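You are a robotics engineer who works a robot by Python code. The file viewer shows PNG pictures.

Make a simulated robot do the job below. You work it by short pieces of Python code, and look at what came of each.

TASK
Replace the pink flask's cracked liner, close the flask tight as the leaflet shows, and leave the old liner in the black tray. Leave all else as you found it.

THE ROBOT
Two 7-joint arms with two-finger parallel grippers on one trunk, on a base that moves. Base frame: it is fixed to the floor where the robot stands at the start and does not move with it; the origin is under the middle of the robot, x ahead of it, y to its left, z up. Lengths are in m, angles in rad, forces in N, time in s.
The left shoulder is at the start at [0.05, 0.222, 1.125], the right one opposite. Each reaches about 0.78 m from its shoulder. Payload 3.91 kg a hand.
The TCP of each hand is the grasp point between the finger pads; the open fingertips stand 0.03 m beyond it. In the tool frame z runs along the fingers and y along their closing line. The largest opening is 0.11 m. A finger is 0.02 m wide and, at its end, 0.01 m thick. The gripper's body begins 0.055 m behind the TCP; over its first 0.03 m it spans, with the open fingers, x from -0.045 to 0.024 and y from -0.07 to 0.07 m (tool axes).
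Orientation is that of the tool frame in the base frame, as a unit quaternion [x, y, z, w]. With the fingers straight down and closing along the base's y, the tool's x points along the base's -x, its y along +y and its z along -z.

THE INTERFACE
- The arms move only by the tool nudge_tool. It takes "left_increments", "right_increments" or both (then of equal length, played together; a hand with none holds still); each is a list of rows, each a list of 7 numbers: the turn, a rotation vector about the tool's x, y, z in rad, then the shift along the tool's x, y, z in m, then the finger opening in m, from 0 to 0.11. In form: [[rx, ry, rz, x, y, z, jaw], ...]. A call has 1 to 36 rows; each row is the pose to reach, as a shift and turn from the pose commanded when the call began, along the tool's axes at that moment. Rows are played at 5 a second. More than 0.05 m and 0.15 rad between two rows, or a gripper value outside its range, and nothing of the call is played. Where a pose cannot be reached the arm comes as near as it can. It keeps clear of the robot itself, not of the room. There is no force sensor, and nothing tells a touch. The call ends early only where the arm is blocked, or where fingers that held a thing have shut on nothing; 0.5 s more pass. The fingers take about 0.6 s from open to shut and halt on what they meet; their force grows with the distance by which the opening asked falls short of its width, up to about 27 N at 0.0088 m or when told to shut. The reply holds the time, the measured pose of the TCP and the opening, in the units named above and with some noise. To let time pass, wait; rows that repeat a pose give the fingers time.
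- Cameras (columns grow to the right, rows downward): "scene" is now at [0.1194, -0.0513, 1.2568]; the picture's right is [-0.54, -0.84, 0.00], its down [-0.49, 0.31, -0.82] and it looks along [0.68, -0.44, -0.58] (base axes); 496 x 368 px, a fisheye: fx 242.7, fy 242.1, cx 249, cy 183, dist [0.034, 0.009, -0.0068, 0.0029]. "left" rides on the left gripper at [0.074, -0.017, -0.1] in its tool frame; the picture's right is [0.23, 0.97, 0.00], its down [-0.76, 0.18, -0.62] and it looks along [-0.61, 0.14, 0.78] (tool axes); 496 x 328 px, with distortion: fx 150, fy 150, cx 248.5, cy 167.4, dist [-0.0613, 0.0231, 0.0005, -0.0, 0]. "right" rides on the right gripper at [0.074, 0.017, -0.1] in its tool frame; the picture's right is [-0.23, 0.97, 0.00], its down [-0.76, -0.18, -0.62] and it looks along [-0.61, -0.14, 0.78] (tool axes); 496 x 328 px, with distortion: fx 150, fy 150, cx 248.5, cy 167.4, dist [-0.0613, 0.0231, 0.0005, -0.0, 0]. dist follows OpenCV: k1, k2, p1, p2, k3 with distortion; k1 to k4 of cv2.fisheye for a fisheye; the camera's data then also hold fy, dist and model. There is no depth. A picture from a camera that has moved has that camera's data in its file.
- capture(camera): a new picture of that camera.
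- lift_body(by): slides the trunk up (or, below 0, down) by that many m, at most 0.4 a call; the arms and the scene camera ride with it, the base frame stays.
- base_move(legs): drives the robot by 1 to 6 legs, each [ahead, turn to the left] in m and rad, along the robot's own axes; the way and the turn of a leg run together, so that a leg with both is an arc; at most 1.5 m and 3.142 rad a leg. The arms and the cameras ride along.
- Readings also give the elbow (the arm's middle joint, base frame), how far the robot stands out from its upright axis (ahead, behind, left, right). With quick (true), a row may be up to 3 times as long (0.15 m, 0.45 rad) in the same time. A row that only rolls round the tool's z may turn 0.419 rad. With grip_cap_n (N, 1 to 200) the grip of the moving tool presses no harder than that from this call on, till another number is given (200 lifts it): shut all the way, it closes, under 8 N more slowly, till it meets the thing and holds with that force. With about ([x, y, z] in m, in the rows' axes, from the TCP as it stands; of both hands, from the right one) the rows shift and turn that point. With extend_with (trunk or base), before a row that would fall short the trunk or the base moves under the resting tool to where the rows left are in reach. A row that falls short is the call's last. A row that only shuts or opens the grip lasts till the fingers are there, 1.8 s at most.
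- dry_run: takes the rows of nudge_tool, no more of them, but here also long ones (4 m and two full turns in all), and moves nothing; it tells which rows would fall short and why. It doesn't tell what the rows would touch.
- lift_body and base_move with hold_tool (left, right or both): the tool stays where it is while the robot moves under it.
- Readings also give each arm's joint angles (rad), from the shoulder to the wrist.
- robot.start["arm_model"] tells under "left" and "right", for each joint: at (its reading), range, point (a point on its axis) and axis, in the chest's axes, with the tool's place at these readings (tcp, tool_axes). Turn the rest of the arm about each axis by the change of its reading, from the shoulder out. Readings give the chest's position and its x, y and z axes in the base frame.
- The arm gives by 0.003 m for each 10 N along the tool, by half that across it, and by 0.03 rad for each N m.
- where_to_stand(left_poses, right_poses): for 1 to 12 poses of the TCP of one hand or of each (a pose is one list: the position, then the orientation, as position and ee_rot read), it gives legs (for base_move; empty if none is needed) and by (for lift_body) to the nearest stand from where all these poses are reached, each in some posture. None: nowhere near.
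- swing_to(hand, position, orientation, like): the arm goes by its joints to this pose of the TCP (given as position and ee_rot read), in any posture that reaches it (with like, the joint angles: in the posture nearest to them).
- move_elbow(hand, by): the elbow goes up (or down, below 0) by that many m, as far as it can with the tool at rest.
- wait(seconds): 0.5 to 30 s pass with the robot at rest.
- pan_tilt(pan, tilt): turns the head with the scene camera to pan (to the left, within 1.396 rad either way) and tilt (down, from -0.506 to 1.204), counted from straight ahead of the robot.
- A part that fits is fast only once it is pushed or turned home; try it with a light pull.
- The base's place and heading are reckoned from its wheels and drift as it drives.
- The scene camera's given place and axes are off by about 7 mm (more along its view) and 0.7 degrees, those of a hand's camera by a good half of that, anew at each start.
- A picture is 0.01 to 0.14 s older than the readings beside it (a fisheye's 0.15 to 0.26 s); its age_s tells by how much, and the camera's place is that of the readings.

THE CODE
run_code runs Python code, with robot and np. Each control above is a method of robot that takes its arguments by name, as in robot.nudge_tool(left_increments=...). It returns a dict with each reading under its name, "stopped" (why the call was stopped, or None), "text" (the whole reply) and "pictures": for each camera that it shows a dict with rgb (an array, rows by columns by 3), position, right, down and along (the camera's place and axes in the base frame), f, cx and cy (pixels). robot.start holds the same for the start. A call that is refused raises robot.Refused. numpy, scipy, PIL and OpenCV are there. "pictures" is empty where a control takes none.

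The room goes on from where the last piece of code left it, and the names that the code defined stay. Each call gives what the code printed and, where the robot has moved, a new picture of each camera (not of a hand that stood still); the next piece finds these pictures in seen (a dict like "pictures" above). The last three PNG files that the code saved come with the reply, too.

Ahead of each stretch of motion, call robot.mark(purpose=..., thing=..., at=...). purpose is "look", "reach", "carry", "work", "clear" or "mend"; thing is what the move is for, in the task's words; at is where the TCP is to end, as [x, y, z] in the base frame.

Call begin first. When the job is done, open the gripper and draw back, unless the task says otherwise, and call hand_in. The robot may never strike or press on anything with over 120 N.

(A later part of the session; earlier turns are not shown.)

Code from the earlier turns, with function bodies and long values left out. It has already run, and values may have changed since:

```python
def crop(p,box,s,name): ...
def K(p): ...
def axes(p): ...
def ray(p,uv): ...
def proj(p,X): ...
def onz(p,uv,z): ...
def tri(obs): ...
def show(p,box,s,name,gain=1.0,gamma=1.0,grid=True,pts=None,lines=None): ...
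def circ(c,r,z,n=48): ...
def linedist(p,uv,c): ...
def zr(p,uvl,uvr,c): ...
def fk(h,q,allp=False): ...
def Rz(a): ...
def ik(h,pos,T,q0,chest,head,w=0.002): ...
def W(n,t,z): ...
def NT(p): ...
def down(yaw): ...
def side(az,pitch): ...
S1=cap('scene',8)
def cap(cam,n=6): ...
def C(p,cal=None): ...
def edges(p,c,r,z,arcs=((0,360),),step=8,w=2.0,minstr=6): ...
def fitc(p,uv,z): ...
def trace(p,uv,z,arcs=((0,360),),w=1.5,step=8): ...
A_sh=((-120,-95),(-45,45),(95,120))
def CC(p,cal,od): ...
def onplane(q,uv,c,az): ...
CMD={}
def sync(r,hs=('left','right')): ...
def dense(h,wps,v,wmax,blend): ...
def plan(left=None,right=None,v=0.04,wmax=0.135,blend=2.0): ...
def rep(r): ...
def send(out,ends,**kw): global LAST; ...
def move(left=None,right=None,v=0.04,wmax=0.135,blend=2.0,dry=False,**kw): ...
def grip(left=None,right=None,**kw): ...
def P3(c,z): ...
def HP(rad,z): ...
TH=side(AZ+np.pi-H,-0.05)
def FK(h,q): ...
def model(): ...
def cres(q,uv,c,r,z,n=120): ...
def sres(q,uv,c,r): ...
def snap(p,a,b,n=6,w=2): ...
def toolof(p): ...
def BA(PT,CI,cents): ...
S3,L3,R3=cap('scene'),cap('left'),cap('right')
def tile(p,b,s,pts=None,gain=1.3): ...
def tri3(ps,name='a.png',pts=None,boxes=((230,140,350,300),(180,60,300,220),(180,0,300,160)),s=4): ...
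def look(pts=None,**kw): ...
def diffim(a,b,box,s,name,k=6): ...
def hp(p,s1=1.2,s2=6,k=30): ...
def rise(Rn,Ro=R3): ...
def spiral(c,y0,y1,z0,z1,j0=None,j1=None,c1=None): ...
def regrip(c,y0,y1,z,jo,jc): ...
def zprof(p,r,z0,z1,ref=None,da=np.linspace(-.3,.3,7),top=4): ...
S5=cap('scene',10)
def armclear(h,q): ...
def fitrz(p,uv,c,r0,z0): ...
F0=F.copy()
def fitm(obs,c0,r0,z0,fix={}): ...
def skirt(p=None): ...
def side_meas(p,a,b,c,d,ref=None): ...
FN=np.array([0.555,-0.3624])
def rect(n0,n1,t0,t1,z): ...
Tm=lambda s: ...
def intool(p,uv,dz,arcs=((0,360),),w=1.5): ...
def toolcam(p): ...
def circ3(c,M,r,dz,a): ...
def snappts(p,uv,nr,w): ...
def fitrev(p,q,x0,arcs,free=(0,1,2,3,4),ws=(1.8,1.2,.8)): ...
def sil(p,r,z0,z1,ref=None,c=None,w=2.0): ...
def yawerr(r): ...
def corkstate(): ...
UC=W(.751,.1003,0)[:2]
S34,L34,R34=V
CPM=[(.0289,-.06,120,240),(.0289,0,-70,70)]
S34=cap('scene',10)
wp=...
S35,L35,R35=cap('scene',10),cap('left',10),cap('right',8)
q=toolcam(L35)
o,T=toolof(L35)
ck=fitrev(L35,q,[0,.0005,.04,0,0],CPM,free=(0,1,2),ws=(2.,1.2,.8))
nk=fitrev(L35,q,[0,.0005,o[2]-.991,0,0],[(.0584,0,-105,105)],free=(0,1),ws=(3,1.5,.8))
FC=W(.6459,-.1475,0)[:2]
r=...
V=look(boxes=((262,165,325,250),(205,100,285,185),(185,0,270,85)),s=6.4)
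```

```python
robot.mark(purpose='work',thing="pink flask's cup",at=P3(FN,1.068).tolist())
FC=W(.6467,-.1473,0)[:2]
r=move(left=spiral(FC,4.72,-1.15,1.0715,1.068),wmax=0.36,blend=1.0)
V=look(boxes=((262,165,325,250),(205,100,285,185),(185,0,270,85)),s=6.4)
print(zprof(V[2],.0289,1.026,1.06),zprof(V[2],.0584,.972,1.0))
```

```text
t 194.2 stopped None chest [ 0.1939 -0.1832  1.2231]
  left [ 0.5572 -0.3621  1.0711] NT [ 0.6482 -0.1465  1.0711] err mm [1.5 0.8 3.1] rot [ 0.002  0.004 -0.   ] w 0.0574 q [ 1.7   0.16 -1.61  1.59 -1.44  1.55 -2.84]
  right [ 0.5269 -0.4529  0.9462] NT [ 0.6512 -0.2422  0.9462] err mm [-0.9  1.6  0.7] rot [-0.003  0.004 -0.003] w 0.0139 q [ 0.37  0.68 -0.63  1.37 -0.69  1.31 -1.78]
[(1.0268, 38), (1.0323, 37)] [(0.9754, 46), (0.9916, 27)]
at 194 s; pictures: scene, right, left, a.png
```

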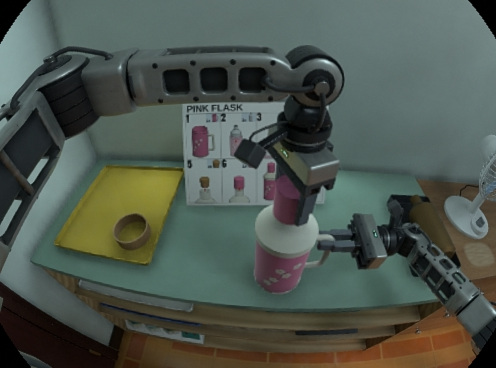

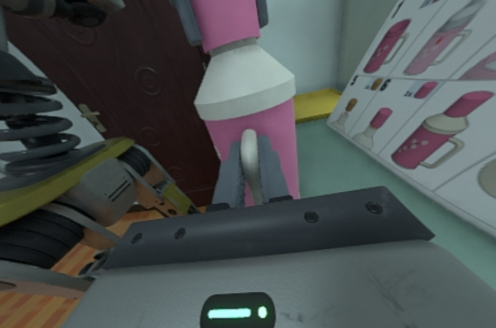

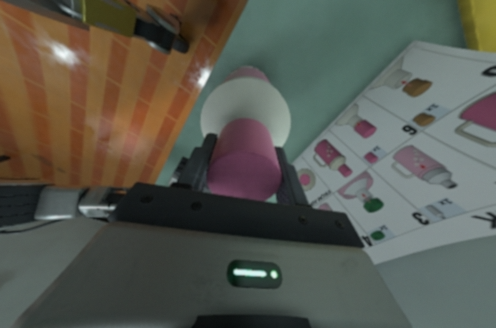

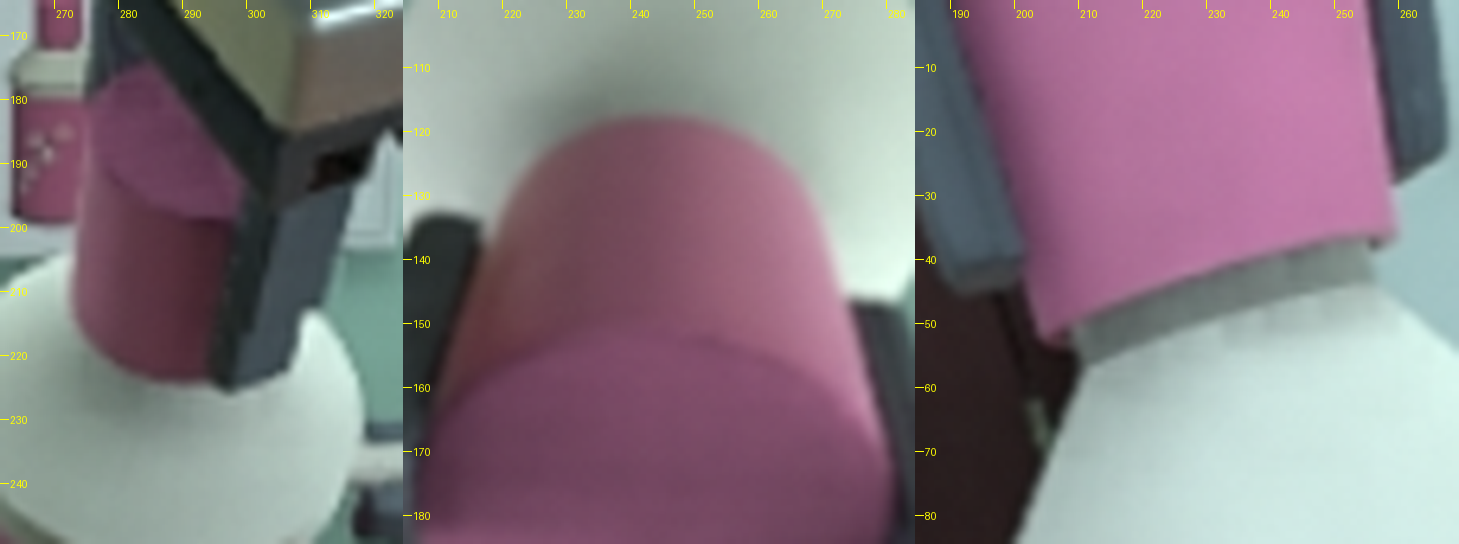

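```python
r=regrip(FC,-1.15,3.8,1.071,0.074,0.045)
r=move(left=spiral(FC,3.8,0.4,1.0705,1.068),wmax=0.34,blend=1.5);print(zprof(cap('right'),.0289,1.026,1.036))
yaw=0.4;hits=0
for d in (0.35,0.25,0.25,0.25,0.25):
    yaw-=d;r=move(left=[(P3(FC,1.068),down(yaw))],wmax=0.12,blend=0.0);p=cap('right')
    print(round(yaw,2),yawerr(r),zprof(p,.0289,1.026,1.036),zprof(p,.0584,.972,1.0))
    hits+=yawerr(r)>0.013
    if hits>=2 or yawerr(r)>0.03: break
V=look(boxes=((245,165,335,290),(190,60,300,200),(180,0,300,160)),s=4.4)
```

```text
t 194.8 stopped None chest [ 0.1941 -0.1833  1.223 ]
  left [ 0.5577 -0.3622  1.0683] NT [ 0.6487 -0.1464  1.0683] err mm [2.  0.9 0.3] rot [-0.001  0.003  0.005] w 0.0743 q [ 1.7   0.16 -1.61  1.6  -1.44  1.55 -2.83]
  right [ 0.527  -0.4529  0.9462] NT [ 0.6513 -0.2421  0.9462] err mm [-0.8  1.6  0.7] rot [-0.001  0.005 -0.005] w 0.0139 q [ 0.37  0.68 -0.63  1.37 -0.69  1.31 -1.78]
t 198.1 stopped None chest [ 0.1953 -0.1837  1.224 ]
  left [ 0.5564 -0.3628  1.0722] NT [ 0.6477 -0.1474  1.0722] err mm [ 1.  -0.1  1.2] rot [ 0.003 -0.001  0.007] w 0.0743 q [ 1.98  0.09 -1.93  1.59 -1.15  1.28  2.04]
  right [ 0.527  -0.453   0.9463] NT [ 0.6514 -0.2422  0.9463] err mm [-0.8  1.5  0.8] rot [-0.001  0.005 -0.001] w 0.0139 q [ 0.37  0.68 -0.63  1.37 -0.69  1.31 -1.78]
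t 198.6 stopped None chest [ 0.1953 -0.1835  1.224 ]
  left [ 0.5566 -0.3628  1.0721] NT [ 0.6479 -0.1474  1.0721] err mm [ 1.2 -0.1  1.1] rot [0.    0.    0.005] w 0.0569 q [ 1.98  0.1  -1.93  1.59 -1.15  1.28  2.04]
  right [ 0.527  -0.4531  0.9462] NT [ 0.6514 -0.2423  0.9462] err mm [-0.8  1.4  0.7] rot [ 0.001  0.005 -0.003] w 0.0139 q [ 0.37  0.68 -0.63  1.37 -0.69  1.31 -1.78]
t 201.4 stopped None chest [ 0.1952 -0.1837  1.2245]
  left [ 0.557  -0.362   1.0686] NT [ 0.648  -0.1465  1.0686] err mm [1.3 0.8 0.6] rot [-0.001 -0.003  0.006] w 0.0565 q [ 1.75  0.15 -1.67  1.6  -1.4   1.5  -1.28]
  right [ 0.5265 -0.4528  0.9464] NT [ 0.6508 -0.2422  0.9464] err mm [-1.3  1.5  0.9] rot [-0.002  0.001 -0.002] w 0.0139 q [ 0.37  0.68 -0.63  1.37 -0.7   1.31 -1.79]
[(1.0268, 48), (1.03, 26)]
t 202.4 stopped None chest [ 0.1945 -0.1834  1.2259]
  left [ 0.5571 -0.3627  1.0686] NT [ 0.6483 -0.1471  1.0686] err mm [1.6 0.2 0.6] rot [-0.002 -0.     0.033] w 0.0578 q [ 1.74  0.15 -1.66  1.59 -1.4   1.5  -1.61]
  right [ 0.5263 -0.4526  0.9462] NT [ 0.6506 -0.2421  0.9462] err mm [-1.6  1.6  0.7] rot [ 0.001  0.01  -0.018] w 0.014 q [ 0.36  0.68 -0.63  1.38 -0.69  1.29 -1.78]
0.05 0.03321474603553342 [(1.0268, 47), (1.0299, 26), (1.0351, 5)] [(0.9733, 5), (0.9754, 49), (0.9916, 27)]
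at 202 s; pictures: scene, right, left, a.png
```

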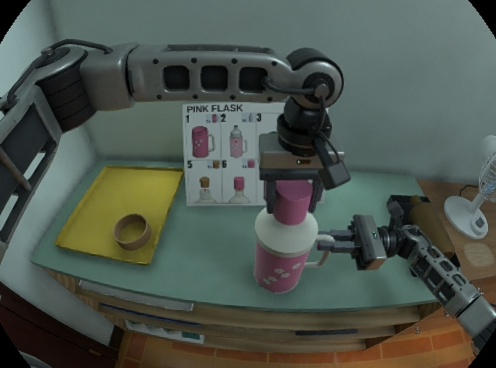

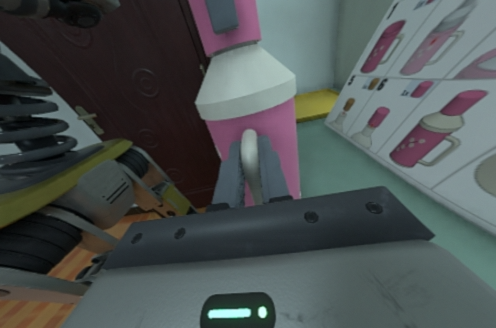

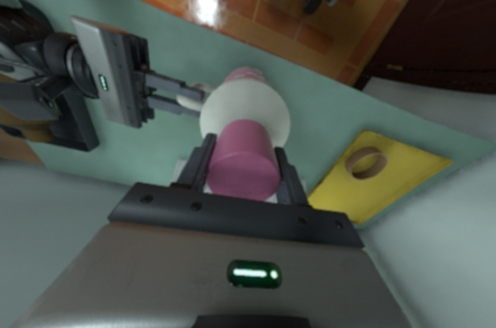

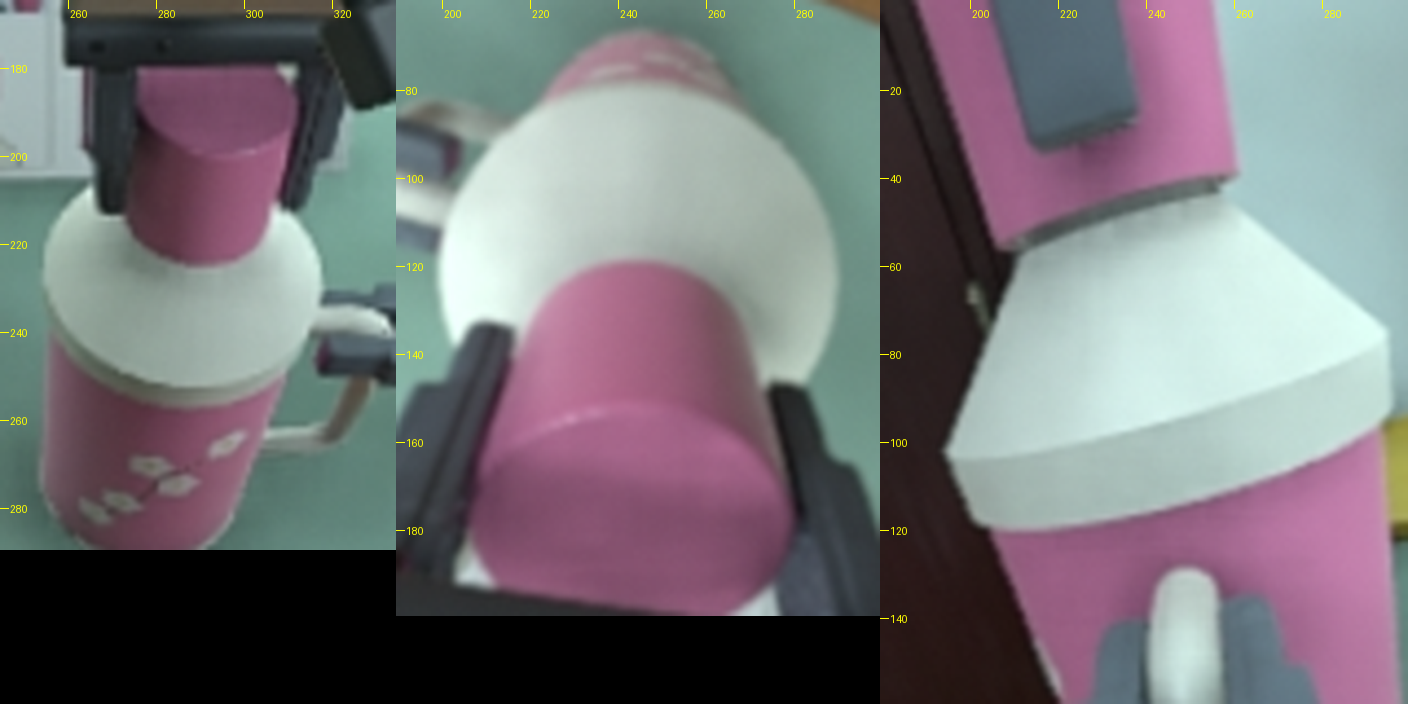

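```python
robot.mark(purpose='clear',thing="pink flask",at=W(.60,-.03,1.18).tolist())
grip(left=0.085,right=0.05)
r=move(left=[(P3(FC,1.145),None,.10),(W(.60,-.03,1.18),None,.11)],right=[(CMD['right'][0]-.055*TH[:,2]+[0,0,.025],None,.08),(W(.61,-.35,1.05),side(1.5,.35),.11)])
SE=cap('scene',10)
tri3((S1,SE),boxes=((20,90,490,320),)*2,s=1.6)
show(SE,(150,90,490,320),4,'b.png',1.4)
RE=cap('right');LE=cap('left');show(LE,(0,0,496,200),3,'c.png',1.4)
e=trace(SE,[(254.3,226),(262,210.3),(317.7,229),(288,253.2),(266,248)],.991,A_sh);c,_=fitc(SE,e,.9911);print(c,F0)
print(fitrz(SE,trace(SE,[(274.7,186),(292,175.2),(312,190),(296,201)],1.089),c,.029,1.089))
```

```text
t 202.9 stopped None chest [ 0.195  -0.1834  1.2258]
  left [ 0.5574 -0.3631  1.0657] NT [ 0.6487 -0.1474  1.0657] err mm [ 2.  -0.1 -2.3] rot [0.    0.    0.005] w 0.0847 q [ 1.74  0.15 -1.66  1.6  -1.4   1.5  -1.64]
  right [ 0.5271 -0.453   0.9463] NT [ 0.6515 -0.2422  0.9463] err mm [-0.7  1.5  0.8] rot [-0.001  0.001 -0.005] w 0.0499 q [ 0.37  0.67 -0.63  1.36 -0.69  1.31 -1.79]
t 205.1 stopped None chest [ 0.194  -0.1832  1.2231]
  left [ 0.5524 -0.2379  1.1798] NT [ 0.6006 -0.0317  1.1798] err mm [ 0.6 -1.7 -0.2] rot [-0.004 -0.001  0.001] w 0.109 q [ 1.95  0.54 -1.48  1.93 -1.17  1.71 -1.64]
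  right [ 0.4502 -0.5382  1.0497] NT [ 0.6089 -0.3488  1.0497] err mm [-1.1  1.2 -0.3] rot [ 0.004 -0.002  0.   ] w 0.1078 q [ 0.25  1.32 -0.44  1.87 -0.62  1.11 -1.52]
[ 0.5587 -0.3636] [ 0.5566 -0.3622]
(array([0.029 , 1.0891]), np.float64(0.6026824148858251))
at 205 s; pictures: scene, right, left, a.png, b.png, c.png
```

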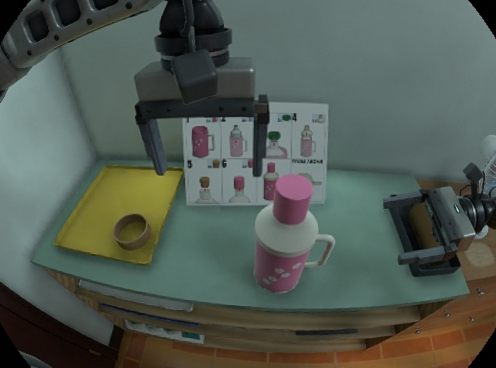

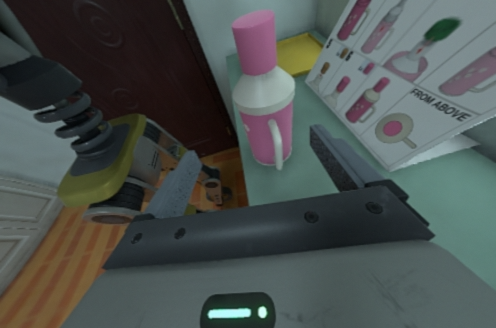

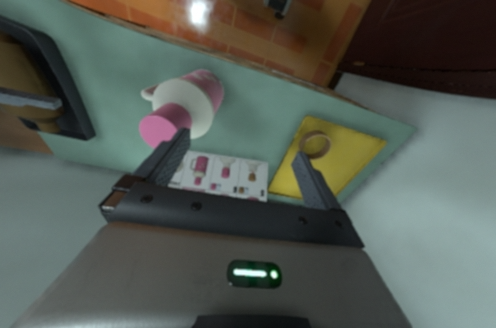

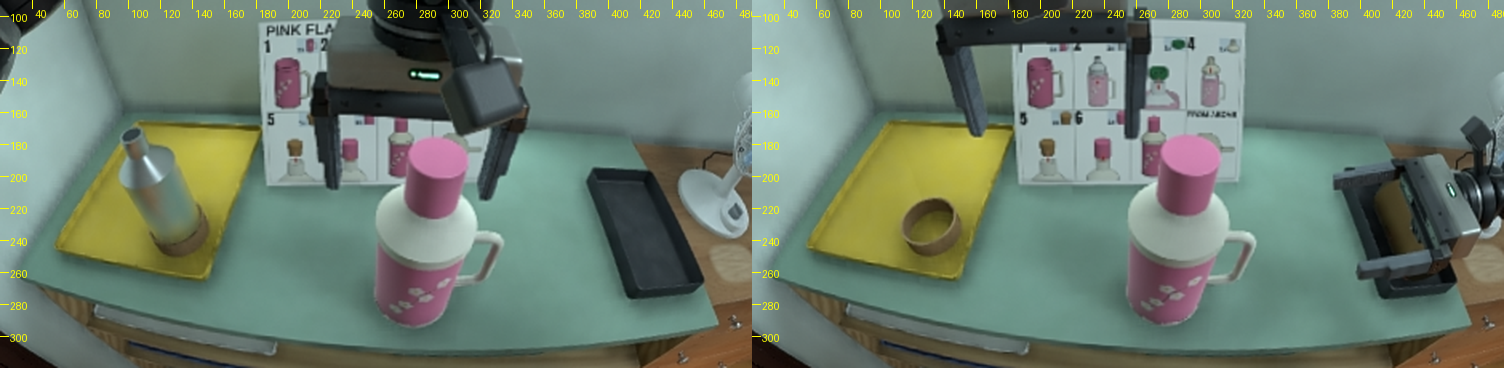

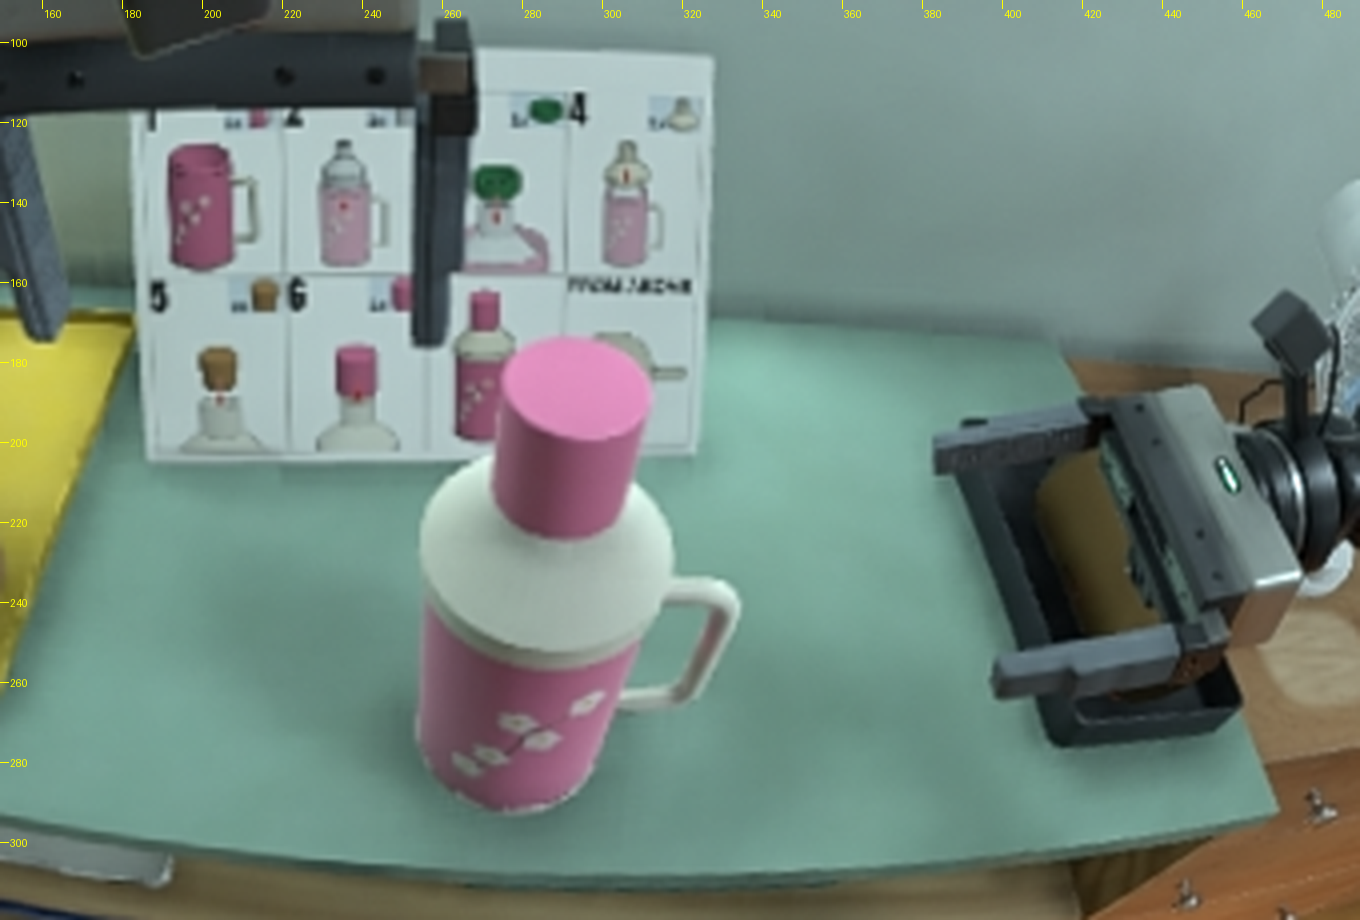

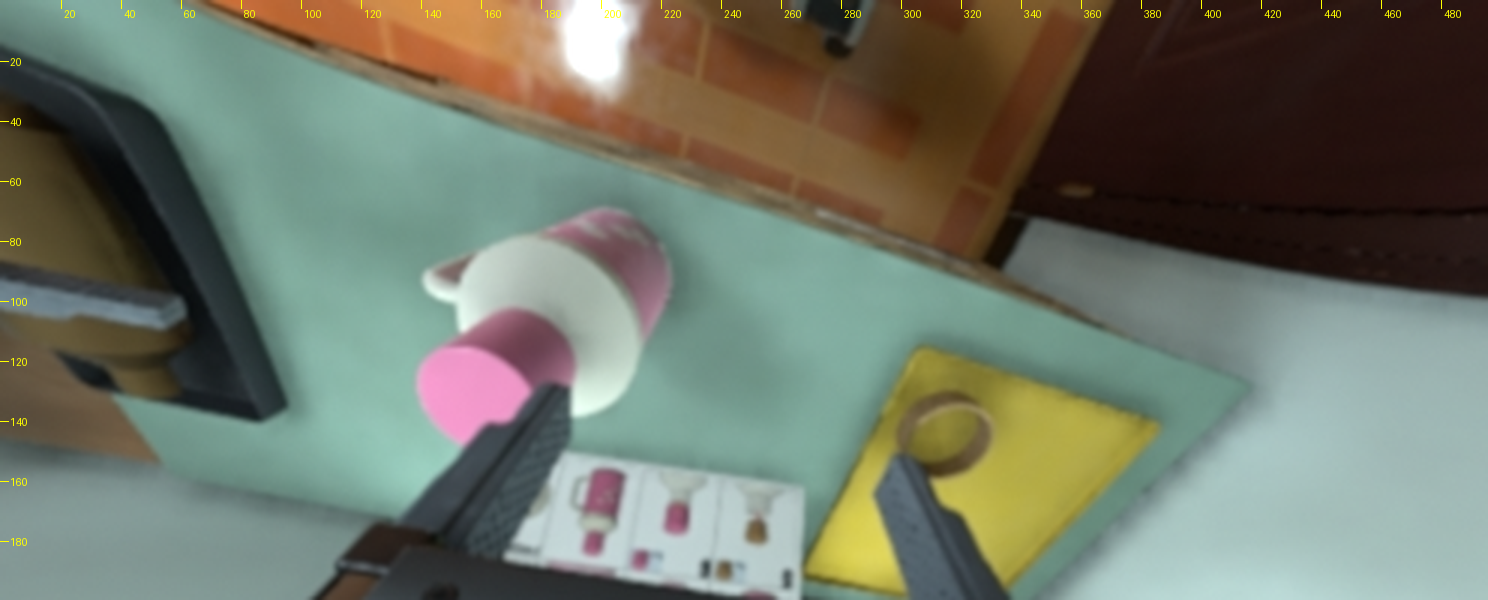

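Request:
hand_in()

```text
Handed in.
```

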